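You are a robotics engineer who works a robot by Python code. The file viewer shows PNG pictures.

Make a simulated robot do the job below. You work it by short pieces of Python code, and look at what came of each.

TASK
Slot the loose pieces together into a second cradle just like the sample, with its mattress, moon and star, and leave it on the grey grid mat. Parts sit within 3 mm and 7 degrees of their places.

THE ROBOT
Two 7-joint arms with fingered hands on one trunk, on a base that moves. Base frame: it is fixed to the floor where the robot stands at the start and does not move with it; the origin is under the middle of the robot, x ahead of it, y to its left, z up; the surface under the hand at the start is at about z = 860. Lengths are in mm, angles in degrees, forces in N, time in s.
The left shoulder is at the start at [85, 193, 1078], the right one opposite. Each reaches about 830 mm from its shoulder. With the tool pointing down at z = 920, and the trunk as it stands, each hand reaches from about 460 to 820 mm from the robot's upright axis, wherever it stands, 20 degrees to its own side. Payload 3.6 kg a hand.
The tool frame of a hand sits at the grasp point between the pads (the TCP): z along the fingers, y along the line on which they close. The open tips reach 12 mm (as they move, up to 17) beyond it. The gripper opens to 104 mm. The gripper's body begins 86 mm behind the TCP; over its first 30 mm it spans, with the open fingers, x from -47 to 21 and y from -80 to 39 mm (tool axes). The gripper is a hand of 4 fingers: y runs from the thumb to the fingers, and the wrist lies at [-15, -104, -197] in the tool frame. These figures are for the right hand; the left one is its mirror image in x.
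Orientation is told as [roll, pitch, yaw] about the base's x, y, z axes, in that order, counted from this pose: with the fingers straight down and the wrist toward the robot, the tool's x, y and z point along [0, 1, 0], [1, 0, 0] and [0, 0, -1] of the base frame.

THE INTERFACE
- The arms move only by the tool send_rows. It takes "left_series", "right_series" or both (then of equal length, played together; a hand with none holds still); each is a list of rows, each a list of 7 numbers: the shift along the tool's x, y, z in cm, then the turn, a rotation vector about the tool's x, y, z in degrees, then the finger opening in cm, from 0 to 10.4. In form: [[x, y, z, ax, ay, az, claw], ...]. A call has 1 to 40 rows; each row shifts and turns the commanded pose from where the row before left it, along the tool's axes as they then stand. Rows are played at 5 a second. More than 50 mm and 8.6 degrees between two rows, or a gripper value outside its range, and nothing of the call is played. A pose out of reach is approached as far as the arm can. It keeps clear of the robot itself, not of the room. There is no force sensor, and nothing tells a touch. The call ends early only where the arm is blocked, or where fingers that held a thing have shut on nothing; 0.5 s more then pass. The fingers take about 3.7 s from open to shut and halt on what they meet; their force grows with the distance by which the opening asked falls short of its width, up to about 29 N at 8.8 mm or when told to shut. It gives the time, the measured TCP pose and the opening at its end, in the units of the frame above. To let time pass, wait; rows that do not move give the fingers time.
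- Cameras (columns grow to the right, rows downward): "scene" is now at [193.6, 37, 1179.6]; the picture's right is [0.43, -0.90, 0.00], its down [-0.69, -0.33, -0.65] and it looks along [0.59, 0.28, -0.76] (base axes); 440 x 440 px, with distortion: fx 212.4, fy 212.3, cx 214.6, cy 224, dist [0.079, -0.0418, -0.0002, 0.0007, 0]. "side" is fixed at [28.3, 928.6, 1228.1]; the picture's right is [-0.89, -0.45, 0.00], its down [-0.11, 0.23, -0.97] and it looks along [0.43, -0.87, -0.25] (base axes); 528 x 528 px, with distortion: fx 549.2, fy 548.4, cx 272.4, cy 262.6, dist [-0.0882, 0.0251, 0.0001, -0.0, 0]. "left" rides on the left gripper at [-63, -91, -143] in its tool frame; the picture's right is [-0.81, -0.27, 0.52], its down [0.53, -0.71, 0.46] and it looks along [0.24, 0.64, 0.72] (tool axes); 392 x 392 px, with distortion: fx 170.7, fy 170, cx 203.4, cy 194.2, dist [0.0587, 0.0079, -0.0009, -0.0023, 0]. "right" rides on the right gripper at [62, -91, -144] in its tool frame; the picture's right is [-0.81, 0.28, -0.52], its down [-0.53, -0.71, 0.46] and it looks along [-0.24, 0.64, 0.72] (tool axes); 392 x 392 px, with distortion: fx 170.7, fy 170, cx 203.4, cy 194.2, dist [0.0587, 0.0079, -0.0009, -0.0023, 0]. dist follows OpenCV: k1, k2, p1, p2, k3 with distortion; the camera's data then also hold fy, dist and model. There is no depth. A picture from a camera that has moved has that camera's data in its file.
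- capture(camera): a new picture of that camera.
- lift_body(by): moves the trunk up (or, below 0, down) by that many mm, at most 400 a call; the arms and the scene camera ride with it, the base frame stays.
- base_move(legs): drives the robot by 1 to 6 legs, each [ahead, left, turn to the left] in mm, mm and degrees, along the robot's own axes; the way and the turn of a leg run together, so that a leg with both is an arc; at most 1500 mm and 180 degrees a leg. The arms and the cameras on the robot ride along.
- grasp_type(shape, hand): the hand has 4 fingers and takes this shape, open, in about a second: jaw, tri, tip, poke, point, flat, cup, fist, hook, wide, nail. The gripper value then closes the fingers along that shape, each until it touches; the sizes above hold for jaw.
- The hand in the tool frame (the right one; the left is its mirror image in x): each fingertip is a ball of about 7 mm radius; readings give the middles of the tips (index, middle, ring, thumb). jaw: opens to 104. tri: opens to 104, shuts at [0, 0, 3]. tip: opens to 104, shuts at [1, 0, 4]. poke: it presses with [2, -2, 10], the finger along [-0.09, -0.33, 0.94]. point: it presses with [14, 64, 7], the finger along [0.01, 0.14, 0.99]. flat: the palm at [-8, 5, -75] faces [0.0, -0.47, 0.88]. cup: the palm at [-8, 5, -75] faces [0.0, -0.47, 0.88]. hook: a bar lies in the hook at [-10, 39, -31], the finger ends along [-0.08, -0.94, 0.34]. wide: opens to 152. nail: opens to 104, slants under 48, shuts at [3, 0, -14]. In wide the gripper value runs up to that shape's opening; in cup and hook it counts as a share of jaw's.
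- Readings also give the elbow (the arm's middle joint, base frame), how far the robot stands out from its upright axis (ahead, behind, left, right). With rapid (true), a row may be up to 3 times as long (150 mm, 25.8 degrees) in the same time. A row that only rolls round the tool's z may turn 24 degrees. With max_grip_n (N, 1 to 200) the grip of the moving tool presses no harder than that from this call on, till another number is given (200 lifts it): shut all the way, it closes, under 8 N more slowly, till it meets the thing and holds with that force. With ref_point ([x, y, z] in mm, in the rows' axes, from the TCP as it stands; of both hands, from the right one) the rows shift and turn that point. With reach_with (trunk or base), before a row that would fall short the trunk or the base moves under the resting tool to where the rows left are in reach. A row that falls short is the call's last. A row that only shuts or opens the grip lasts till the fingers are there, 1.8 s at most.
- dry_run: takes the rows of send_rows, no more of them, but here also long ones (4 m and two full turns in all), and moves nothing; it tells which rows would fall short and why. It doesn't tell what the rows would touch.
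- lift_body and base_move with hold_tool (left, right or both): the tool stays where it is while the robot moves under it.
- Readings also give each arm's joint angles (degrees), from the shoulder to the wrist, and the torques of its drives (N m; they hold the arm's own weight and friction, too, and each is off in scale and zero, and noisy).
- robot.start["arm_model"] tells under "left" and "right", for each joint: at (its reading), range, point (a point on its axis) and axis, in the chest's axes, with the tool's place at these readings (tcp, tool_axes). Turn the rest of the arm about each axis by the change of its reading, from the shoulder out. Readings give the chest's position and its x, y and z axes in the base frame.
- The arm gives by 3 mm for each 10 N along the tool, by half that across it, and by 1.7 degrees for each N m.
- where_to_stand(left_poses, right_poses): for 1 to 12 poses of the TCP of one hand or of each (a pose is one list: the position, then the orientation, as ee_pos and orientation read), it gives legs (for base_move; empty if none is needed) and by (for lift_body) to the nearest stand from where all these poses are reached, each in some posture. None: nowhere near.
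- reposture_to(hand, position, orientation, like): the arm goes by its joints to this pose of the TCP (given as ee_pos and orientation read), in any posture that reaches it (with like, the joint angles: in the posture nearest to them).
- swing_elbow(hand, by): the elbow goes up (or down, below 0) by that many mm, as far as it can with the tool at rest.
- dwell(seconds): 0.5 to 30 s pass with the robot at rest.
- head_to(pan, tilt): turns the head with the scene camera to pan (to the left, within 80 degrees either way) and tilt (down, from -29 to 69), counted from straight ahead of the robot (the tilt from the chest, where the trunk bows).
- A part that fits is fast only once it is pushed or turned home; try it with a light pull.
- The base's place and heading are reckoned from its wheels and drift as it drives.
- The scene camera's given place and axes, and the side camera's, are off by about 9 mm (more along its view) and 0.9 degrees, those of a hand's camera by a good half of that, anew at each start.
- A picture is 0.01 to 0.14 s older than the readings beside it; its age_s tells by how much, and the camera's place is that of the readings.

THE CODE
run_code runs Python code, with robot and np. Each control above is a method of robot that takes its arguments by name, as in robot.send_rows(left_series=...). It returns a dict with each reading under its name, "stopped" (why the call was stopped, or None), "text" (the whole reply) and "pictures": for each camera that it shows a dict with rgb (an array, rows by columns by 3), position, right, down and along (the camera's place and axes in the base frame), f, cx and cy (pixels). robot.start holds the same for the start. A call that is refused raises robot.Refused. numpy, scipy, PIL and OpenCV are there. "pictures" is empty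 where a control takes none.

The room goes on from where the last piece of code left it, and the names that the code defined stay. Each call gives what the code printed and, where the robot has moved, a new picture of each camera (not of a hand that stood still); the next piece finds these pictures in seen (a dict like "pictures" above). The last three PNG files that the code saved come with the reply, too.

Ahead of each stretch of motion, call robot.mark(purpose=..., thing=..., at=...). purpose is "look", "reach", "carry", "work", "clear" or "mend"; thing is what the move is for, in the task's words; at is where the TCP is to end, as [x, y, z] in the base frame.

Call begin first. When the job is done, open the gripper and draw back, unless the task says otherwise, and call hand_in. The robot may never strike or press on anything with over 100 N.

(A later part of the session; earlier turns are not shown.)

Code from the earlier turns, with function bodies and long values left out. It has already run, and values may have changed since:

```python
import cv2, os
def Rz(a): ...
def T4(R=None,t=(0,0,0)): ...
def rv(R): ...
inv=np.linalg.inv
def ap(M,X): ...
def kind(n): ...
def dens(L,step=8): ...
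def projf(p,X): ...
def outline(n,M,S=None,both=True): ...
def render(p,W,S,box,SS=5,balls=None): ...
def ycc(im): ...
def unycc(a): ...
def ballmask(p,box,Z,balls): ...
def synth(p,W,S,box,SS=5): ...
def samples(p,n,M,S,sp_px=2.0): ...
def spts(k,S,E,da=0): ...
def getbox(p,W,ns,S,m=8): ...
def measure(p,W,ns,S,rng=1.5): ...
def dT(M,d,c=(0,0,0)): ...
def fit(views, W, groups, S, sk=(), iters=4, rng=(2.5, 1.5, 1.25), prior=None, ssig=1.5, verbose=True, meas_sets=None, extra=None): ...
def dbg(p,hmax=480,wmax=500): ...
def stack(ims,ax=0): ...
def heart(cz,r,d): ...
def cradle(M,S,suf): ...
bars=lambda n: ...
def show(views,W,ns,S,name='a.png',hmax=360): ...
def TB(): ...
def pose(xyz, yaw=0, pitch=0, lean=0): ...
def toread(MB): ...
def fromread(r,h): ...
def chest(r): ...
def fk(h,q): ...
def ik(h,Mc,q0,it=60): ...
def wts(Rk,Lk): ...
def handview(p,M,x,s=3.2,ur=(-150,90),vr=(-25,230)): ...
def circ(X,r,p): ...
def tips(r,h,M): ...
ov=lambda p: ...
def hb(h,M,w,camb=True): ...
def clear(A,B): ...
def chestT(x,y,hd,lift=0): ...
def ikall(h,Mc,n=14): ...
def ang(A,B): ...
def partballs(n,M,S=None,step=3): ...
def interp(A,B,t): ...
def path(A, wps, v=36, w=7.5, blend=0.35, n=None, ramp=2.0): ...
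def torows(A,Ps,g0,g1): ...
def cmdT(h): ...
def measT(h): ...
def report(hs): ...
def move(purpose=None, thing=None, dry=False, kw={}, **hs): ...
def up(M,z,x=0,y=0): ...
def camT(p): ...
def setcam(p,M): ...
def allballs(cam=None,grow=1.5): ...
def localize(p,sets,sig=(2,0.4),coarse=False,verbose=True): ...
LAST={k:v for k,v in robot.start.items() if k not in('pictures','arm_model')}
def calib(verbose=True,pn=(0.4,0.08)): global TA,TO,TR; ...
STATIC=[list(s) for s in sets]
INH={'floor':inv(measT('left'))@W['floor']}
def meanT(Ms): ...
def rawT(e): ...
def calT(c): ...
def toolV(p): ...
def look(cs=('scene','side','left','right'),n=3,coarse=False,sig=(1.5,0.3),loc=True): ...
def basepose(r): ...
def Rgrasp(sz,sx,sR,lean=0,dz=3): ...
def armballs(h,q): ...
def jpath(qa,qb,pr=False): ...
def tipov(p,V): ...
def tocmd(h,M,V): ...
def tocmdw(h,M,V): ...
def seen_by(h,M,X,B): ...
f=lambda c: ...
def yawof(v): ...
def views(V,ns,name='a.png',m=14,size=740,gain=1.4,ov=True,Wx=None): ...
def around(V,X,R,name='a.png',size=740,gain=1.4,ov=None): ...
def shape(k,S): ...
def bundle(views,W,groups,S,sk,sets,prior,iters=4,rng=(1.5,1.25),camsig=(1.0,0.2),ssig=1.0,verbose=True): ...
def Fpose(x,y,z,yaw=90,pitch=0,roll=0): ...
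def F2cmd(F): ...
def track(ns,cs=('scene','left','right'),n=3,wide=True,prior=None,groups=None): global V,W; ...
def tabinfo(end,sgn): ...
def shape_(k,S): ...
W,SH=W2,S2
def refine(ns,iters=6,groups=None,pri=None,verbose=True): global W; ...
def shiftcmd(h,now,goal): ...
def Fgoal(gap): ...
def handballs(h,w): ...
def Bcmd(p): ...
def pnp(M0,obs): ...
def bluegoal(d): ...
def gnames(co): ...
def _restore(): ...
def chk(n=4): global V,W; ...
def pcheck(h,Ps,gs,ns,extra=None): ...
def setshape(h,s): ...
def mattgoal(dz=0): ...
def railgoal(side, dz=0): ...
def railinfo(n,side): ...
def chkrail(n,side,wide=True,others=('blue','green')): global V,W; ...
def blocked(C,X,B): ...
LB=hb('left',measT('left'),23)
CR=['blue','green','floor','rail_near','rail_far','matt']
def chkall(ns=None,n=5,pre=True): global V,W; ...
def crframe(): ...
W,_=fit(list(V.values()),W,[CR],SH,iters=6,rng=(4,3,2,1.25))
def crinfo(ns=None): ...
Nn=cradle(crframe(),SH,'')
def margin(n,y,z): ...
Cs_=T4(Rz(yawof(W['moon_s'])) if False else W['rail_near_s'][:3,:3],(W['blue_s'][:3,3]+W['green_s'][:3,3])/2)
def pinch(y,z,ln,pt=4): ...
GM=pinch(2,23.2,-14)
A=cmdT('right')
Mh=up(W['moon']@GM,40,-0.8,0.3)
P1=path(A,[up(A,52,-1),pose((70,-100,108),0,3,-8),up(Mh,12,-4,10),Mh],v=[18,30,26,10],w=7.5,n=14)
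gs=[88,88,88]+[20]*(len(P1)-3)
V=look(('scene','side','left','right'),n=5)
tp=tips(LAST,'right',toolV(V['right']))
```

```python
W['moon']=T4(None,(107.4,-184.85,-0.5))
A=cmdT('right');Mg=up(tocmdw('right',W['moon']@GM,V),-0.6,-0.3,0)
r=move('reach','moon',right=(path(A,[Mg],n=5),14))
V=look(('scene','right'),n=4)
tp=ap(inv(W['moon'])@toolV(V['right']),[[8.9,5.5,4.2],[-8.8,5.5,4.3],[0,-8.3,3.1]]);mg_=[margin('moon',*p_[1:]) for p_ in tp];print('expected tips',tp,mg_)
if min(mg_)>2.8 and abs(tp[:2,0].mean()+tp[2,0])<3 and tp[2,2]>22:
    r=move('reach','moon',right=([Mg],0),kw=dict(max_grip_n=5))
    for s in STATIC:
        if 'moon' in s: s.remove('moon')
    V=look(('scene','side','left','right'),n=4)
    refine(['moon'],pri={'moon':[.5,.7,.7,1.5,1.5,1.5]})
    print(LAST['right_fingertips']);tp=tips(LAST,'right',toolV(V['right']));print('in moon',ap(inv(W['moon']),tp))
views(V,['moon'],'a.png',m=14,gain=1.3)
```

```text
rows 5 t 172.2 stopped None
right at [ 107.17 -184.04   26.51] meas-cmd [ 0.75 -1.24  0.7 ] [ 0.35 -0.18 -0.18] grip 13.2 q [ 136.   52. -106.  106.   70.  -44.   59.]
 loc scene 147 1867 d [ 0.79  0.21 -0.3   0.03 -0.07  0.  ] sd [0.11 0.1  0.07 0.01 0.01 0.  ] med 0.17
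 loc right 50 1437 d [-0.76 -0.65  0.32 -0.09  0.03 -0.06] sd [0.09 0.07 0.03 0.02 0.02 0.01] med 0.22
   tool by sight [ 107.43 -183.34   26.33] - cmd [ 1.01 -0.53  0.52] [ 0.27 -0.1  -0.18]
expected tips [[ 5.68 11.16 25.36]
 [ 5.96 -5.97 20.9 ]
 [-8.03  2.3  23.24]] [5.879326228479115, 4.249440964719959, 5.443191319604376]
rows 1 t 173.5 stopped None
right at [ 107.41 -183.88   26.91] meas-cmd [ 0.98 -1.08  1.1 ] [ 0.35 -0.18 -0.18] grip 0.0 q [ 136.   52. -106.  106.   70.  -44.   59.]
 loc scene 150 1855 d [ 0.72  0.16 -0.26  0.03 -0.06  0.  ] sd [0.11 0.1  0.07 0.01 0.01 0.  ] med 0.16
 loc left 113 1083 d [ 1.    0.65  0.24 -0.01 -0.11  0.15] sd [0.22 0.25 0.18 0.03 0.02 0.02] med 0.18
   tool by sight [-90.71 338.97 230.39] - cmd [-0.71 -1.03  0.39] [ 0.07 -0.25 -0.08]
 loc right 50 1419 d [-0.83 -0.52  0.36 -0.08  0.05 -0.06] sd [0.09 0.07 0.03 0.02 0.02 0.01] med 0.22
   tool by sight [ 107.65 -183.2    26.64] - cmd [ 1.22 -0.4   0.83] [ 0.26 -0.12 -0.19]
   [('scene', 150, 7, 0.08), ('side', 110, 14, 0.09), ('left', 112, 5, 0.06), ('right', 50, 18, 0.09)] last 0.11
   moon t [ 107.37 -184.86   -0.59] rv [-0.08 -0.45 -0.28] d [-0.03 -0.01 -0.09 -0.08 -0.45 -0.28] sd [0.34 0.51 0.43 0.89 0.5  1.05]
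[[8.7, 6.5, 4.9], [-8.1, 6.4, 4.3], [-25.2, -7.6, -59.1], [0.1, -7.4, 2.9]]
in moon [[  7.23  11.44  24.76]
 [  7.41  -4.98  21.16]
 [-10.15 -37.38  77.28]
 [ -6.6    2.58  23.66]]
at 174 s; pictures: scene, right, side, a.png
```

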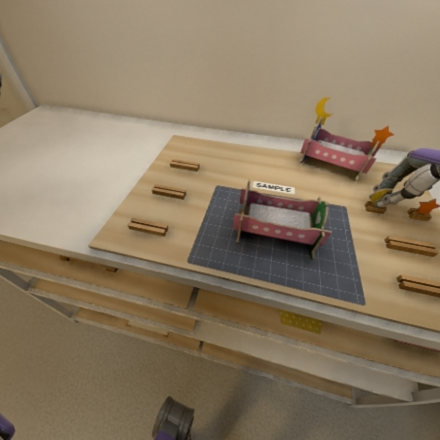

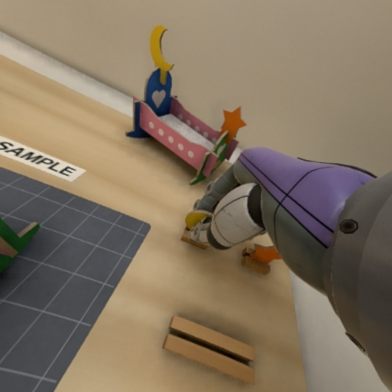

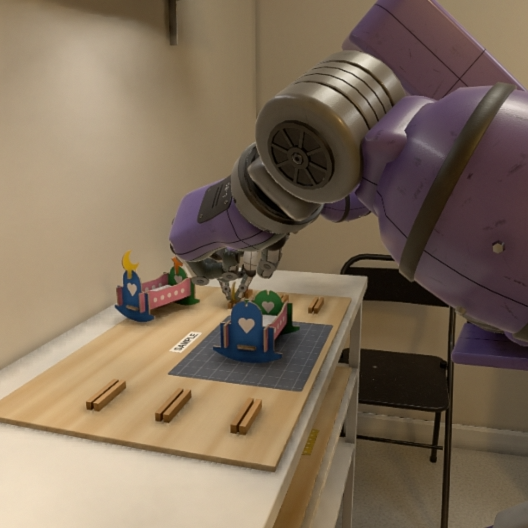

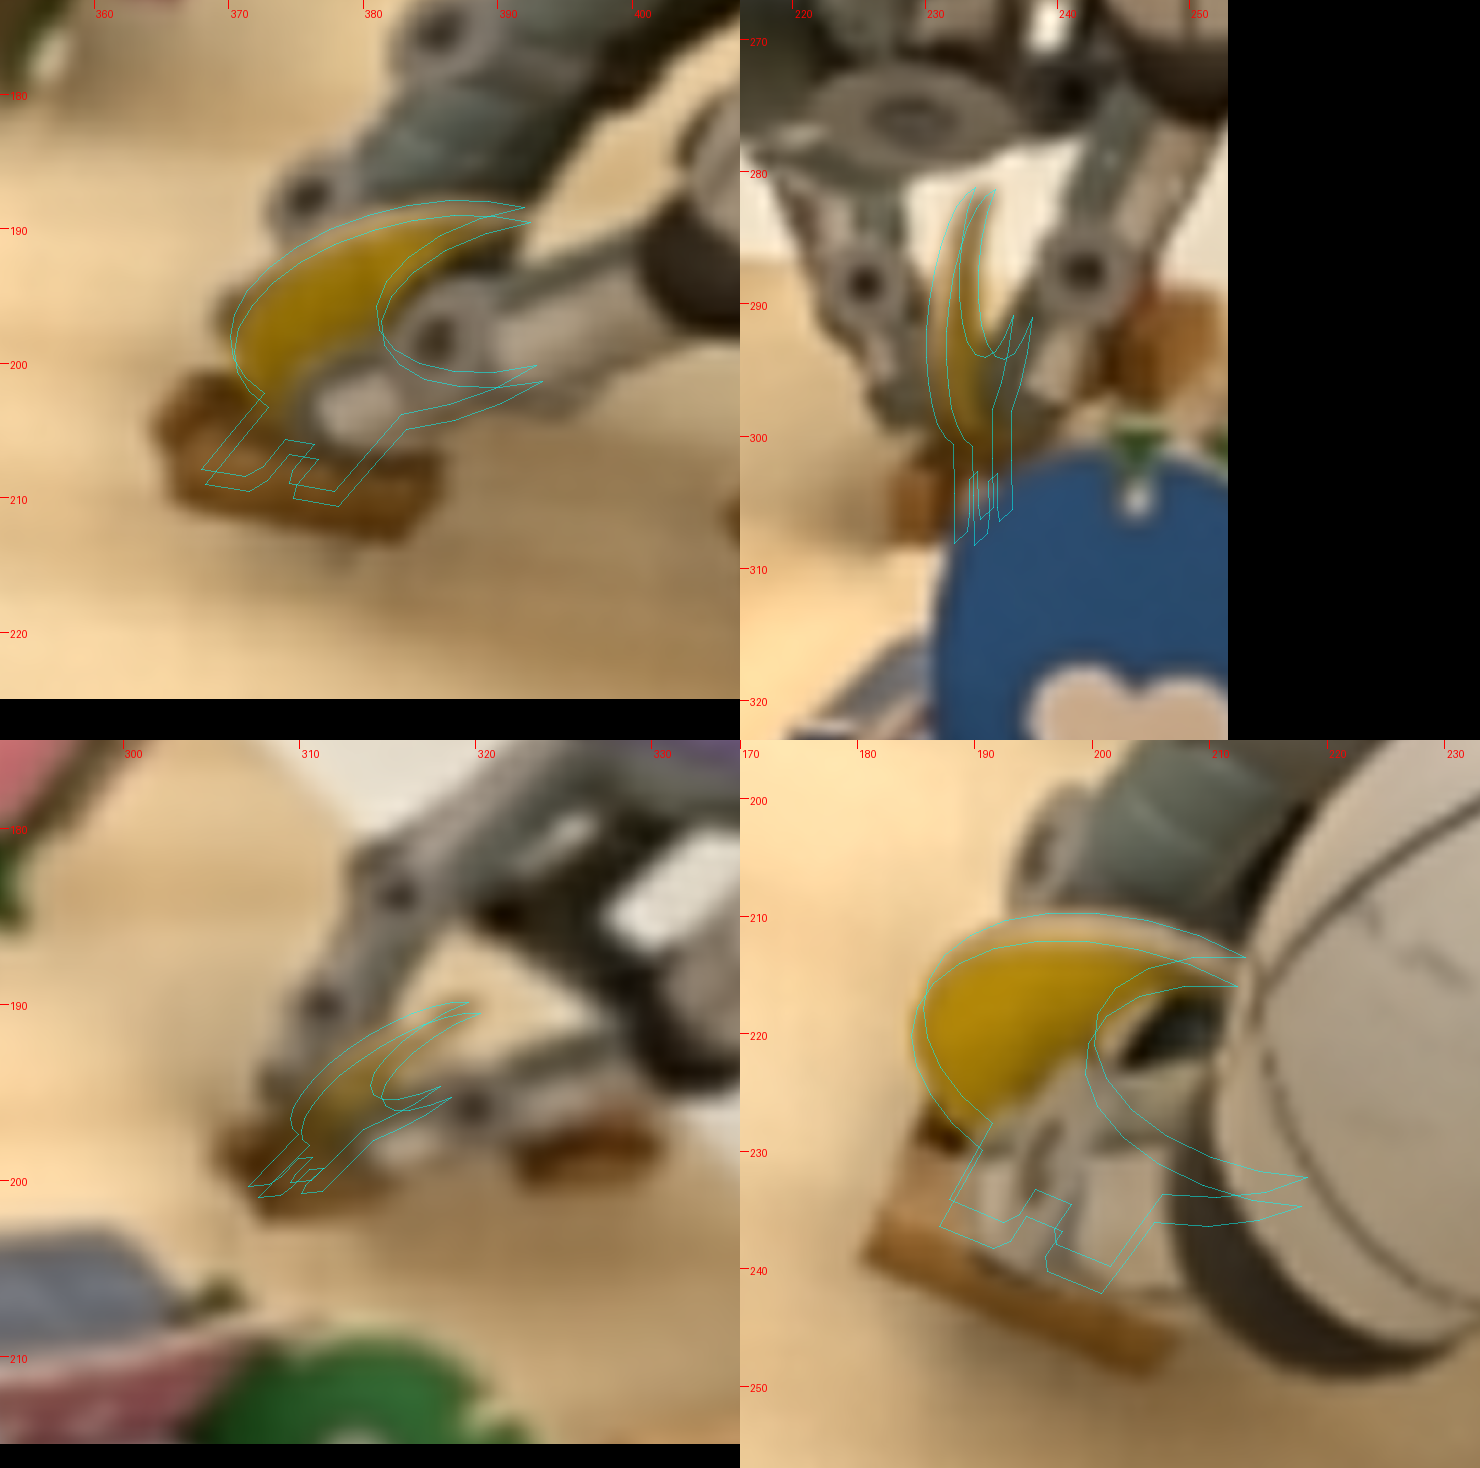

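```python
INH['moon']=inv(toolV(V['right']))@W['moon']
def topgoal(e,dz=0):
    Cr=crframe();return T4(Cr[:3,:3],ap(W[e],[[0,0,SH[e+'H']+dz]])[0])
def topinfo(n,e):
    Dm=inv(topgoal(e))@W[n];print('  ',n,'mouth vs',e,'top slot',Dm[:3,3],'turn',rv(Dm));return Dm
Mr=up(topgoal('blue',5)@inv(INH['moon']),-0.3,-1.2,-0.3)
A=cmdT('right')
P1=path(A,[up(A,17),up(interp(A,Mr,0.25),62),up(Mr,14,4,-16),Mr],v=[8,28,34,10])
pcheck('right',P1,3,['blue','green','rail_far','star','blue_s','moon_s','star_s'],LB)
cl_=[round(float(min(clear(partballs('moon',M@INH['moon']),partballs(n,W[n])) for n in('blue','green','rail_far'))),1) for M in P1];print(cl_)
d_=robot.dry_run(right_series=torows(A,P1,0,0))['text'];print(d_)
assert d_.startswith('every row') and min(cl_[:-2])>6
r=move('carry','moon',right=(P1,0),kw=dict(max_grip_n=5))
def chktop(n,e,wide=True):
    global V,W
    V=look(('scene','side','left','right'),n=5)
    W[n]=toolV(V['right'])@INH[n];M0=W[n].copy()
    W,_=fit(list(V.values()),W,[[n]],SH,iters=7 if wide else 4,rng=(3,3,2,1.25) if wide else(2,1.25),verbose=False,prior={n:[2,2,2,4,4,4]})
    refine([n,'blue','green'],iters=6,pri={n:[1,1,1,2,2,2],'blue':[1,.5,.4,.6,1,.6],'green':[1,.5,.4,.6,1,.6]})
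    print('vs rigid',W[n][:3,3]-M0[:3,3],rv(W[n]@inv(M0)),'tips',LAST['right_fingertips'])
    INH[n]=inv(toolV(V['right']))@W[n]
    return topinfo(n,e)
chktop('moon','blue')
ovf=lambda ns:(lambda p:[(o,(0,255,255,110)) for n in ns for o in outline(n,W[n])])
around(V,(0,60,122),48,'a.png',gain=1.4,ov=ovf(['moon','blue']))
```

```text
[ 106. -183.   28.] [107.  51. -68. 106.  63. -62.  49.] e0.0 m38 {'star': 23.9}
[ 106. -183.   33.] [105.  50. -64. 106.  62. -65.  48.] e0.0 m38 {}
[ 106. -181.   42.] [105.  50. -63. 107.  63. -66.  48.] e0.0 m37 {}
[ 101. -170.   57.] [108.  50. -64. 108.  64. -68.  50.] e0.0 m36 {}
[  94. -154.   77.] [111.  48. -65. 110.  65. -70.  54.] e0.0 m34 {}
[  86. -137.   96.] [115.  47. -66. 112.  66. -73.  57.] e0.0 m32 {}
[  77. -116.  111.] [118.  45. -68. 114.  66. -75.  61.] e0.0 m30 {}
[ 66. -90. 120.] [121.  43. -69. 116.  66. -77.  66.] e0.0 m28 {}
[ 53. -62. 125.] [124.  39. -71. 119.  66. -79.  72.] e0.0 m25 {}
[ 40. -33. 131.] [126.  36. -73. 120.  65. -81.  78.] e0.0 m24 {}
[ 27.  -4. 136.] [129.  31. -74. 122.  66. -83.  84.] e0.0 m22 {}
[ 14.  25. 141.] [132.  27. -76. 122.  66. -85.  89.] e0.0 m22 {}
[  5.  46. 142.] [133.  23. -77. 122.  66. -86.  93.] e0.0 m22 {}
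[  2.  55. 137.] [133.  22. -77. 122.  65. -86.  94.] e0.0 m22 {}
[  1.  60. 133.] [133.  21. -78. 122.  64. -86.  95.] e0.0 m22 {'blue': 20.1}
[  0.  62. 131.] [133.  20. -78. 122.  64. -86.  95.] e0.0 m22 {'blue': 18.1}
[113.9, 114.6, 114.0, 102.4, 87.2, 76.2, 58.9, 41.9, 34.6, 35.3, 50.9, 29.7, 14.7, 8.2, 3.6, 2.6]
every row is in reach
right fingertips at the last pose, as now bent (base frame): [[419.0, 248.0, 999.0], [421.0, 232.0, 996.0], [411.0, 198.0, 1052.0], [407.0, 237.0, 998.0]]
rows 16 t 177.2 stopped None
right at [  2.73  61.45 132.01] meas-cmd [ 2.58 -0.54  0.94] [ 0.16 -0.01  0.12] grip 0.0 q [151.  22. -96. 122.  72. -69. 102.]
 loc scene 144 1695 d [ 0.53  0.1  -0.27  0.03 -0.04  0.  ] sd [0.1  0.11 0.07 0.01 0.01 0.  ] med 0.16
 loc left 101 1051 d [ 0.83 -0.19 -0.03 -0.04 -0.1  -0.11] sd [0.22 0.26 0.18 0.03 0.02 0.02] med 0.14
   tool by sight [-90.36 339.13 231.11] - cmd [-0.36 -0.87  1.11] [ 0.11 -0.13 -0.12]
 loc right 110 741 d [-0.62  0.75 -0.46  0.01  0.05 -0.03] sd [0.14 0.12 0.06 0.02 0.02 0.01] med 0.21
   tool by sight [  1.81  61.58 131.74] - cmd [ 1.66 -0.4   0.67] [ 0.11 -0.03  0.11]
   [('scene', 145, 264, 0.08), ('side', 106, 380, 0.07), ('left', 102, 245, 0.1), ('right', 110, 292, 0.09)] last 0.01
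   moon t [  2.07  59.82 104.86] rv [-1.   -1.35  1.36] d [-0.06 -0.07  0.09 -0.36 -0.16 -0.31] sd [0.3  0.16 0.25 0.34 0.37 0.87]
   blue t [ 0.47 60.72  0.26] rv [ -0.02   0.28 -89.58] d [0.   0.04 0.03 0.08 0.03 0.16] sd [0.15 0.11 0.07 0.08 0.13 0.09]
   green t [  0.81 -59.56   0.12] rv [ -0.16   0.26 -89.77] d [-0.45  0.19 -0.07  0.18  0.41 -0.15] sd [0.15 0.15 0.08 0.13 0.15 0.12]
vs rigid [ 0.84 -0.04  0.04] [-1.12 -1.33  0.98] tips [[8.7, 6.5, 4.9], [-9.1, 5.6, 5.1], [-24.5, -4.0, -64.7], [-0.3, -7.2, 4.3]]
   moon mouth vs blue top slot [ 1.25 -0.6   5.38] turn [-1.07 -1.58  1.17]
at 177 s; pictures: scene, right, side, a.png
```

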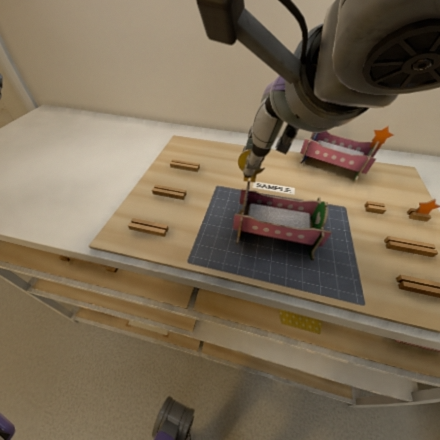

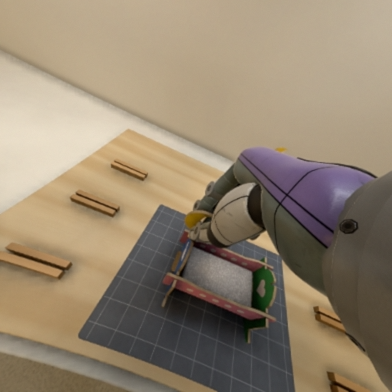

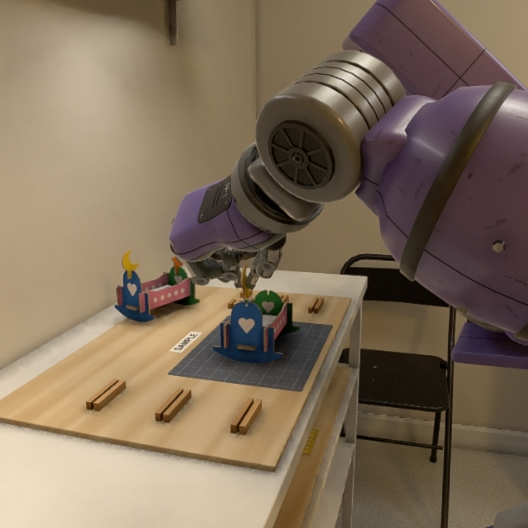

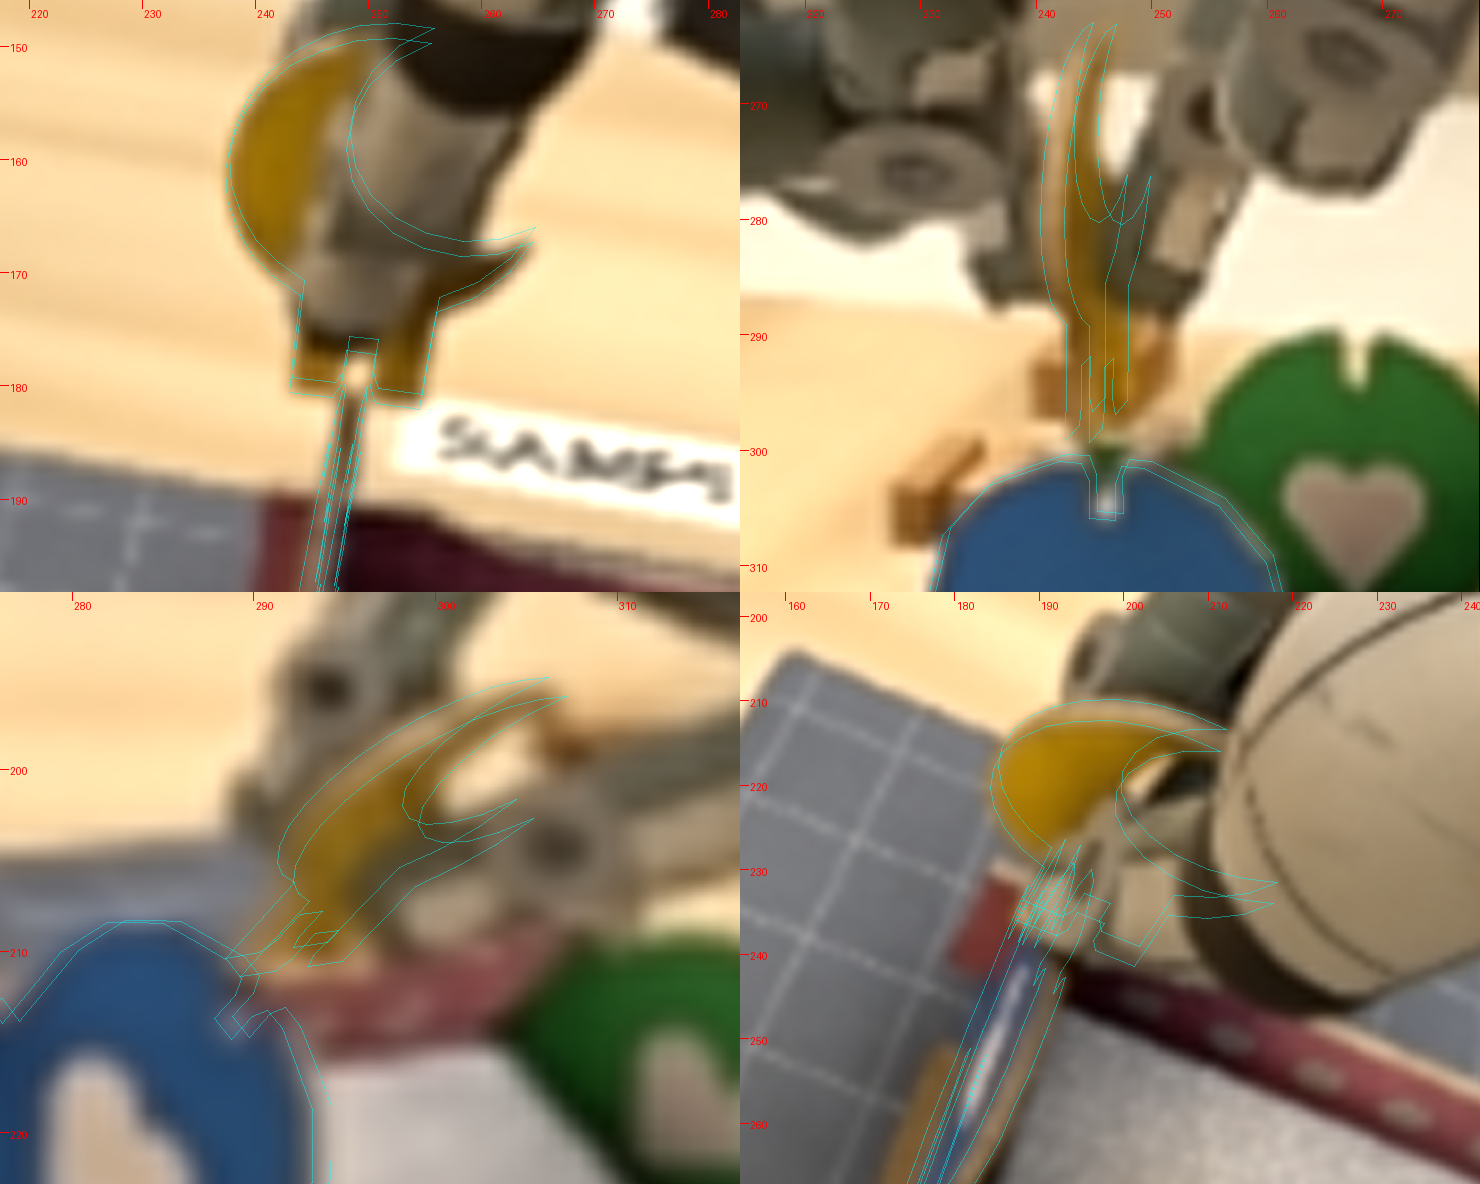

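```python
A=cmdT('right');M1=shiftcmd('right',W['moon'],topgoal('blue',1.5));M2=up(M1,-4.5)
r=move('work','moon',right=([interp(A,M1,.6),M1,interp(M1,M2,.5),M2],0),kw=dict(max_grip_n=5))
chktop('moon','blue')
around(V,(0,60,115),42,'a.png',gain=1.4,ov=ovf(['moon','blue']))
```

```text
rows 4 t 178.3 stopped None
right at [  1.05  63.29 124.11] meas-cmd [1.4  1.17 1.33] [ 0.01 -0.3  -0.06] grip 0.0 q [151.  21. -97. 122.  72. -68. 104.]
 loc scene 142 1614 d [ 0.59  0.09 -0.29  0.03 -0.05  0.  ] sd [0.11 0.11 0.07 0.01 0.01 0.  ] med 0.16
 loc left 98 1055 d [ 0.76 -0.08  0.05 -0.09 -0.09 -0.13] sd [0.23 0.27 0.19 0.03 0.02 0.02] med 0.14
   tool by sight [-90.58 339.16 231.  ] - cmd [-0.58 -0.84  1.  ] [ 0.1  -0.18 -0.12]
 loc right 109 778 d [ 0.63  0.8  -0.17  0.02 -0.08  0.09] sd [0.13 0.11 0.05 0.02 0.02 0.01] med 0.18
   tool by sight [  0.5   62.71 123.87] - cmd [0.84 0.58 1.09] [ 0.12 -0.29 -0.08]
   [('scene', 142, 253, 0.09), ('side', 105, 376, 0.07), ('left', 98, 223, 0.1), ('right', 109, 236, 0.07)] last 0.02
   moon t [ 0.16 61.38 96.72] rv [ 0.25  0.03 -0.55] d [ 0.08 -0.08 -0.06 -0.2  -0.04 -0.15] sd [0.26 0.18 0.25 0.4  0.33 0.8 ]
   blue t [ 0.48 60.7   0.26] rv [ -0.17  -0.02 -89.56] d [ 0.01 -0.02 -0.   -0.29 -0.09  0.02] sd [0.15 0.11 0.08 0.09 0.14 0.1 ]
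   green t [  0.76 -59.34   0.15] rv [ -0.18   0.13 -89.75] d [-0.05  0.23  0.03 -0.1  -0.07  0.02] sd [0.15 0.15 0.09 0.14 0.16 0.13]
vs rigid [-0.01  0.07 -0.14] [ 0.13  0.07 -0.5 ] tips [[8.7, 6.5, 4.9], [-9.1, 5.6, 5.1], [-24.5, -4.0, -64.7], [-0.3, -7.2, 4.3]]
   moon mouth vs blue top slot [-0.49  0.47 -2.77] turn [ 0.2  -0.12 -0.71]
at 178 s; pictures: scene, right, side, a.png
```

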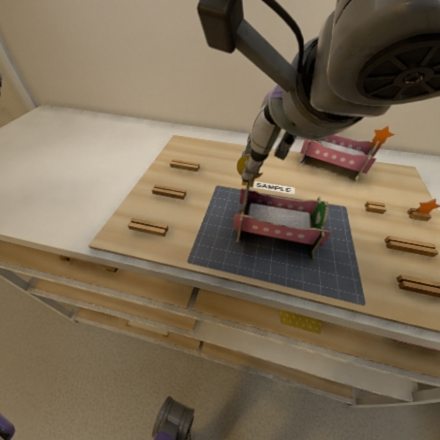

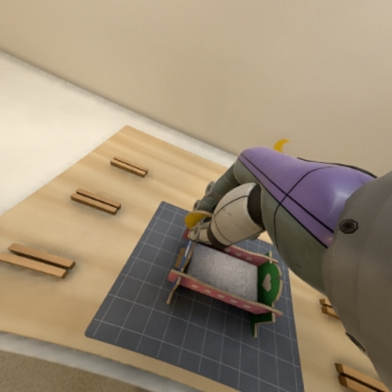

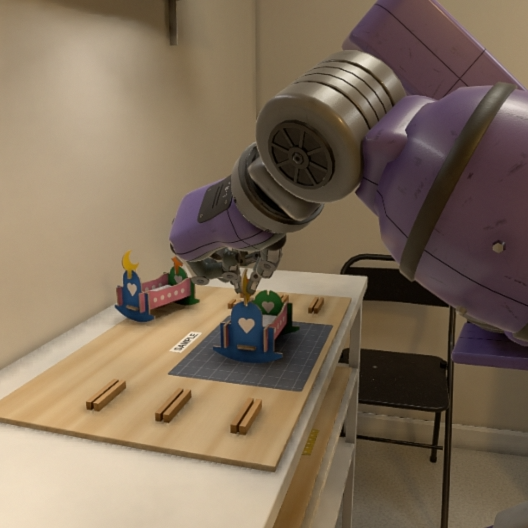

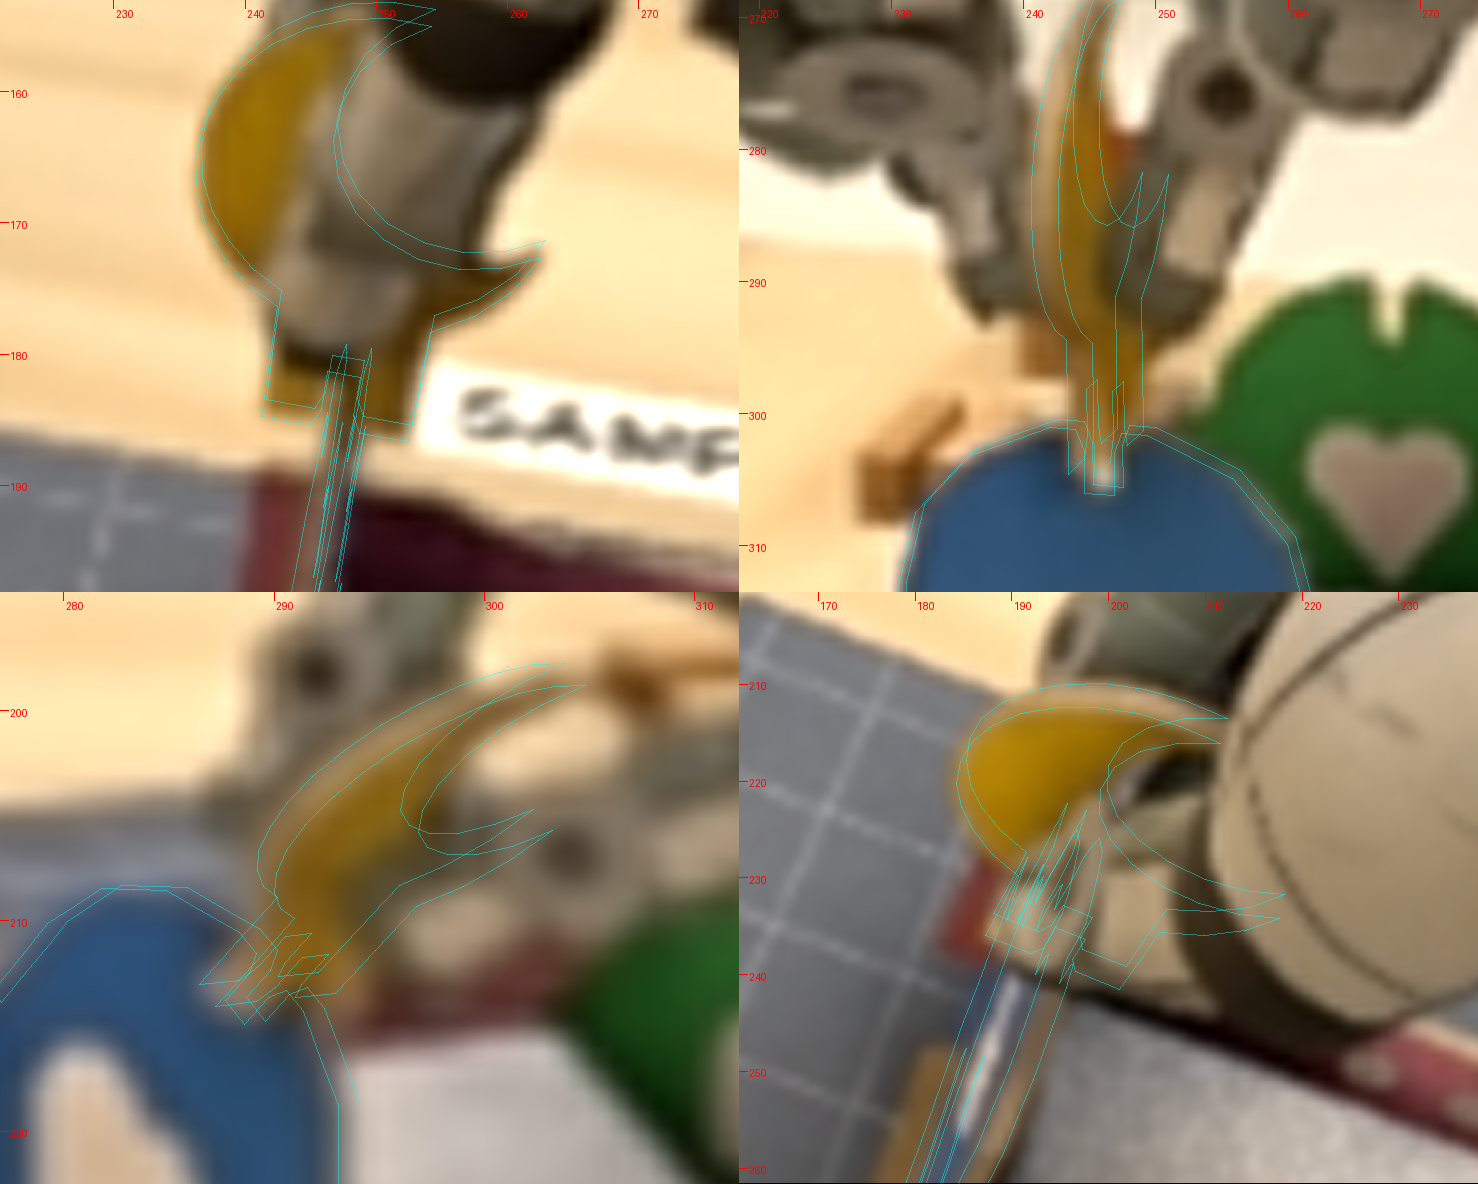

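```python
A=cmdT('right');M1=up(A,-2.2,0.45,-0.4);M2=up(A,-8.3,0.45,-0.4)
r=move('work','moon',right=([M1,interp(M1,M2,.33),interp(M1,M2,.67),M2],0),kw=dict(max_grip_n=5))
Dm=chktop('moon','blue')
if Dm[2,3]<-9.7 and np.abs(Dm[:2,3]).max()<1:
    A=cmdT('right');M2=up(A,-15.5-Dm[2,3])
    r=move('work','moon',right=([interp(A,M2,t_) for t_ in(.5,.85,1)],0),kw=dict(max_grip_n=5))
    Dm=chktop('moon','blue')
around(V,(0,60,108),42,'a.png',gain=1.4,ov=ovf(['moon','blue']))
```

```text
rows 4 t 179.4 stopped None
right at [  1.18  62.35 114.71] meas-cmd [1.07 0.63 0.23] [ 0.01 -0.3  -0.06] grip 0.0 q [150.  21. -98. 122.  70. -68. 105.]
 loc scene 141 1415 d [ 0.45  0.21 -0.26  0.04 -0.04  0.  ] sd [0.11 0.12 0.07 0.02 0.01 0.  ] med 0.17
 loc left 100 1045 d [ 0.76 -0.06 -0.1  -0.04 -0.1  -0.1 ] sd [0.22 0.26 0.18 0.03 0.02 0.02] med 0.14
   tool by sight [-90.38 339.09 231.07] - cmd [-0.38 -0.91  1.07] [ 0.11 -0.14 -0.12]
 loc right 105 771 d [ 1.41 -0.14  0.25  0.03 -0.15  0.03] sd [0.12 0.11 0.06 0.02 0.02 0.01] med 0.22
   tool by sight [  1.73  61.58 114.93] - cmd [ 1.62 -0.15  0.45] [ 0.14 -0.27  0.01]
   [('scene', 142, 238, 0.09), ('side', 104, 351, 0.07), ('left', 101, 187, 0.09), ('right', 105, 204, 0.08)] last 0.05
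   moon t [ 0.47 60.16 87.92] rv [ 0.38  2.2  -0.16] d [-0.1   0.02  0.05  0.    0.21  0.1 ] sd [0.24 0.18 0.34 0.45 0.38 1.11]
   blue t [ 0.48 60.58  0.24] rv [ -0.01   0.26 -89.6 ] d [-0.   -0.12 -0.02  0.29  0.07 -0.04] sd [0.14 0.11 0.08 0.09 0.12 0.11]
   green t [  0.63 -59.36  -0.01] rv [  0.03   0.57 -89.78] d [-0.14 -0.02 -0.16  0.41  0.15 -0.03] sd [0.16 0.14 0.1  0.13 0.16 0.13]
vs rigid [-0.94 -0.01  0.2 ] [0.11 2.17 0.34] tips [[8.7, 6.5, 4.9], [-9.5, 5.7, 4.3], [-24.5, -4.0, -64.7], [0.8, -6.2, 2.1]]
   moon mouth vs blue top slot [ -0.26  -0.16 -11.55] turn [ 0.27  1.94 -0.28]
rows 3 t 180.5 stopped None
right at [  1.83  62.03 113.91] meas-cmd [1.72 0.3  3.38] [ 0.01 -0.3  -0.06] grip 0.0 q [150.  21. -98. 123.  69. -68. 105.]
 loc scene 144 1408 d [ 0.5   0.22 -0.21  0.04 -0.04  0.  ] sd [0.11 0.12 0.07 0.02 0.01 0.  ] med 0.16
 loc left 102 1037 d [ 0.72  0.23  0.18 -0.13 -0.08 -0.04] sd [0.23 0.27 0.19 0.03 0.02 0.02] med 0.18
   tool by sight [-90.84 339.11 230.5 ] - cmd [-0.84 -0.89  0.5 ] [ 0.07 -0.27 -0.1 ]
 loc right 106 772 d [ 0.58  1.79  0.9   0.08 -0.12  0.13] sd [0.11 0.1  0.05 0.02 0.02 0.01] med 0.18
   tool by sight [  1.43  61.28 112.31] - cmd [ 1.32 -0.45  1.79] [ 0.2  -0.33 -0.06]
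   [('scene', 144, 233, 0.1), ('side', 104, 352, 0.06), ('left', 102, 187, 0.08), ('right', 106, 229, 0.08)] last 0.04
   moon t [-1.11 60.21 85.52] rv [ 1.27  3.81 -0.61] d [-0.2   0.07  0.19  0.03  0.02 -0.4 ] sd [0.21 0.19 0.3  0.46 0.36 0.94]
   blue t [ 0.46 60.53  0.12] rv [  0.7   -0.22 -89.46] d [-0.02 -0.05 -0.11  0.14 -0.75  0.14] sd [0.16 0.12 0.08 0.1  0.14 0.12]
   green t [  0.73 -59.38   0.01] rv [  0.14   0.53 -89.63] d [ 0.11 -0.02  0.01  0.05 -0.1   0.14] sd [0.15 0.14 0.1  0.13 0.16 0.12]
vs rigid [-1.2   0.35  0.13] [ 0.82  1.65 -0.43] tips [[8.2, 5.8, 4.8], [-9.5, 5.7, 4.3], [-24.5, -4.0, -64.7], [-0.4, -8.5, 2.9]]
   moon mouth vs blue top slot [ -0.61   0.2  -13.83] turn [ 1.23  3.97 -1.02]
at 180 s; pictures: scene, right, side, a.png
```

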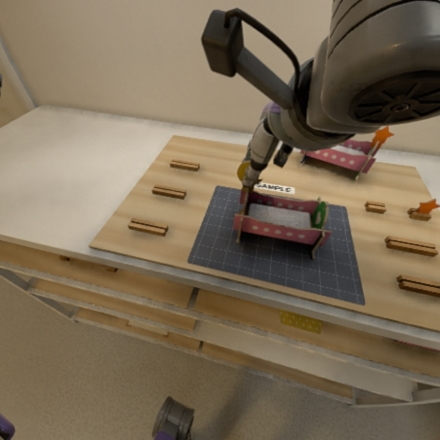

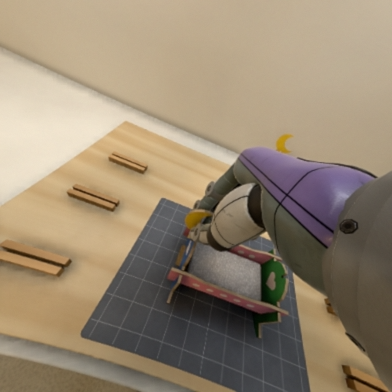

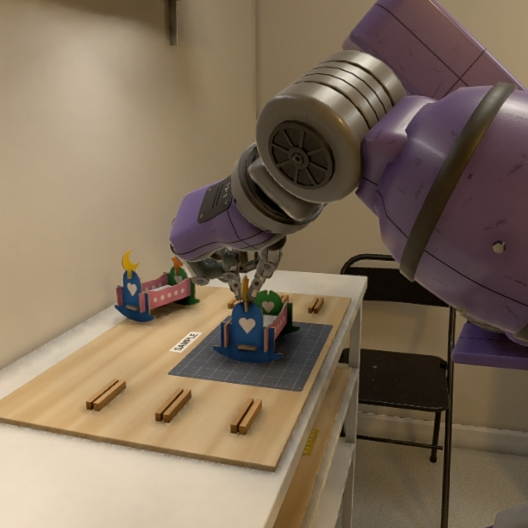

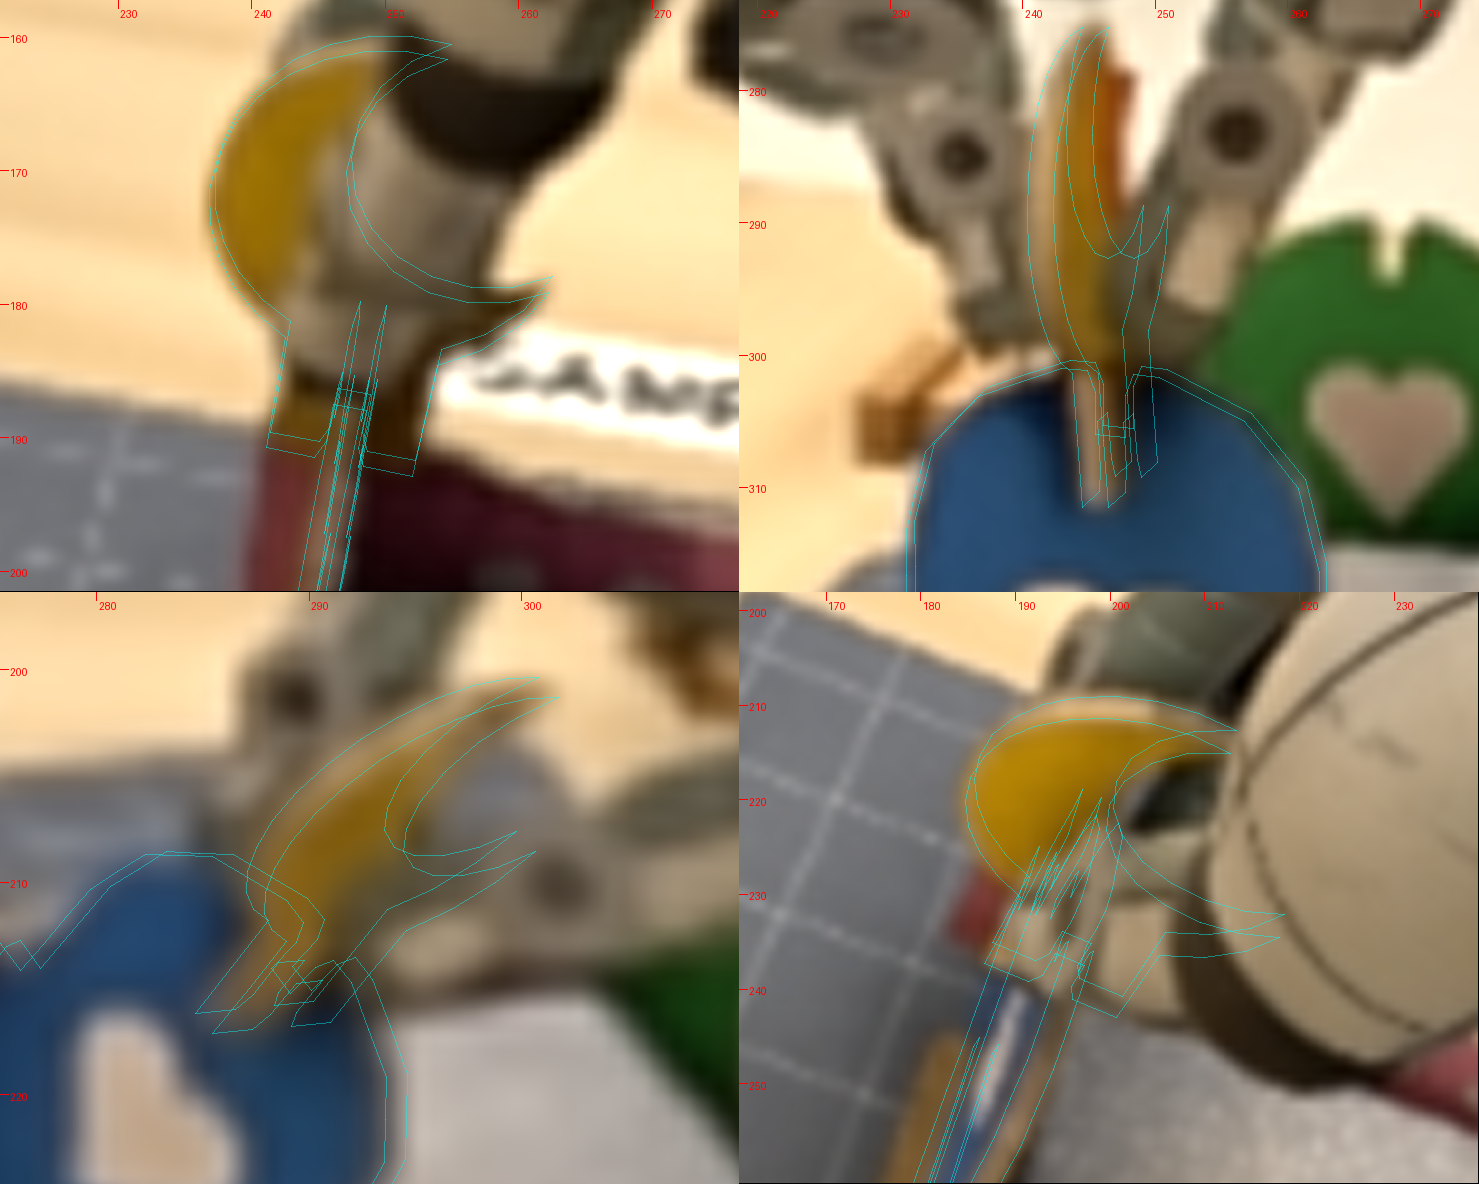

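```python
A=cmdT('right')
r=move('clear','moon',right=([up(A,1.0),up(A,1.0)],[0,22]),kw=dict(max_grip_n=5))
def chkfree(n,e,dz=-15):
    global V,W
    V=look(('scene','side','left','right'),n=6)
    W[n]=topgoal(e,dz)
    W,_=fit(list(V.values()),W,[[n]],SH,iters=8,rng=(3,3,2,1.25),verbose=False,prior={n:[1,1,2,4,4,4]})
    refine([n,'blue','green'],iters=6,pri={n:[1,1,1,2,2,2],'blue':[1,.5,.4,.6,1,.6],'green':[1,.5,.4,.6,1,.6]})
    return topinfo(n,e)
chkfree('moon','blue')
around(V,(0,60,108),42,'a.png',gain=1.4,ov=ovf(['moon','blue']))
```

```text
rows 2 t 182.3 stopped None
right at [  1.83  62.03 113.91] meas-cmd [1.72 0.3  2.38] [ 0.01 -0.3  -0.06] grip 22.4 q [150.  21. -98. 122.  70. -68. 105.]
 loc scene 142 1406 d [ 0.57  0.17 -0.3   0.04 -0.04  0.  ] sd [0.11 0.12 0.07 0.02 0.01 0.  ] med 0.17
 loc left 99 1037 d [ 0.82  0.14  0.02 -0.09 -0.1  -0.01] sd [0.23 0.28 0.19 0.03 0.02 0.02] med 0.16
   tool by sight [-90.68 339.1  230.75] - cmd [-0.68 -0.9   0.75] [ 0.09 -0.22 -0.1 ]
 loc right 105 771 d [ 0.58  1.65  0.89  0.03 -0.13  0.12] sd [0.11 0.1  0.05 0.02 0.02 0.01] med 0.23
   tool by sight [  1.38  61.3  112.33] - cmd [ 1.28 -0.43  0.8 ] [ 0.18 -0.28 -0.06]
   [('scene', 142, 223, 0.08), ('side', 104, 368, 0.07), ('left', 98, 221, 0.06), ('right', 105, 233, 0.07)] last 0.05
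   moon t [ 1.01 60.51 83.69] rv [-3.92 -0.72  0.1 ] d [ 0.07  0.13  0.03 -0.75  0.03 -0.44] sd [0.2  0.45 0.2  0.78 0.32 0.67]
   blue t [ 0.26 60.77  0.18] rv [ -0.08   0.26 -89.37] d [-0.2   0.24  0.06 -0.2   0.79  0.1 ] sd [0.14 0.13 0.08 0.11 0.13 0.12]
   green t [  0.6  -59.14   0.09] rv [ -0.03   0.51 -89.66] d [-0.13  0.24  0.09 -0.12  0.09 -0.02] sd [0.16 0.14 0.1  0.13 0.16 0.12]
   moon mouth vs blue top slot [  0.45  -0.08 -15.72] turn [-3.96 -0.99 -0.11]
at 182 s; pictures: scene, right, side, a.png
```

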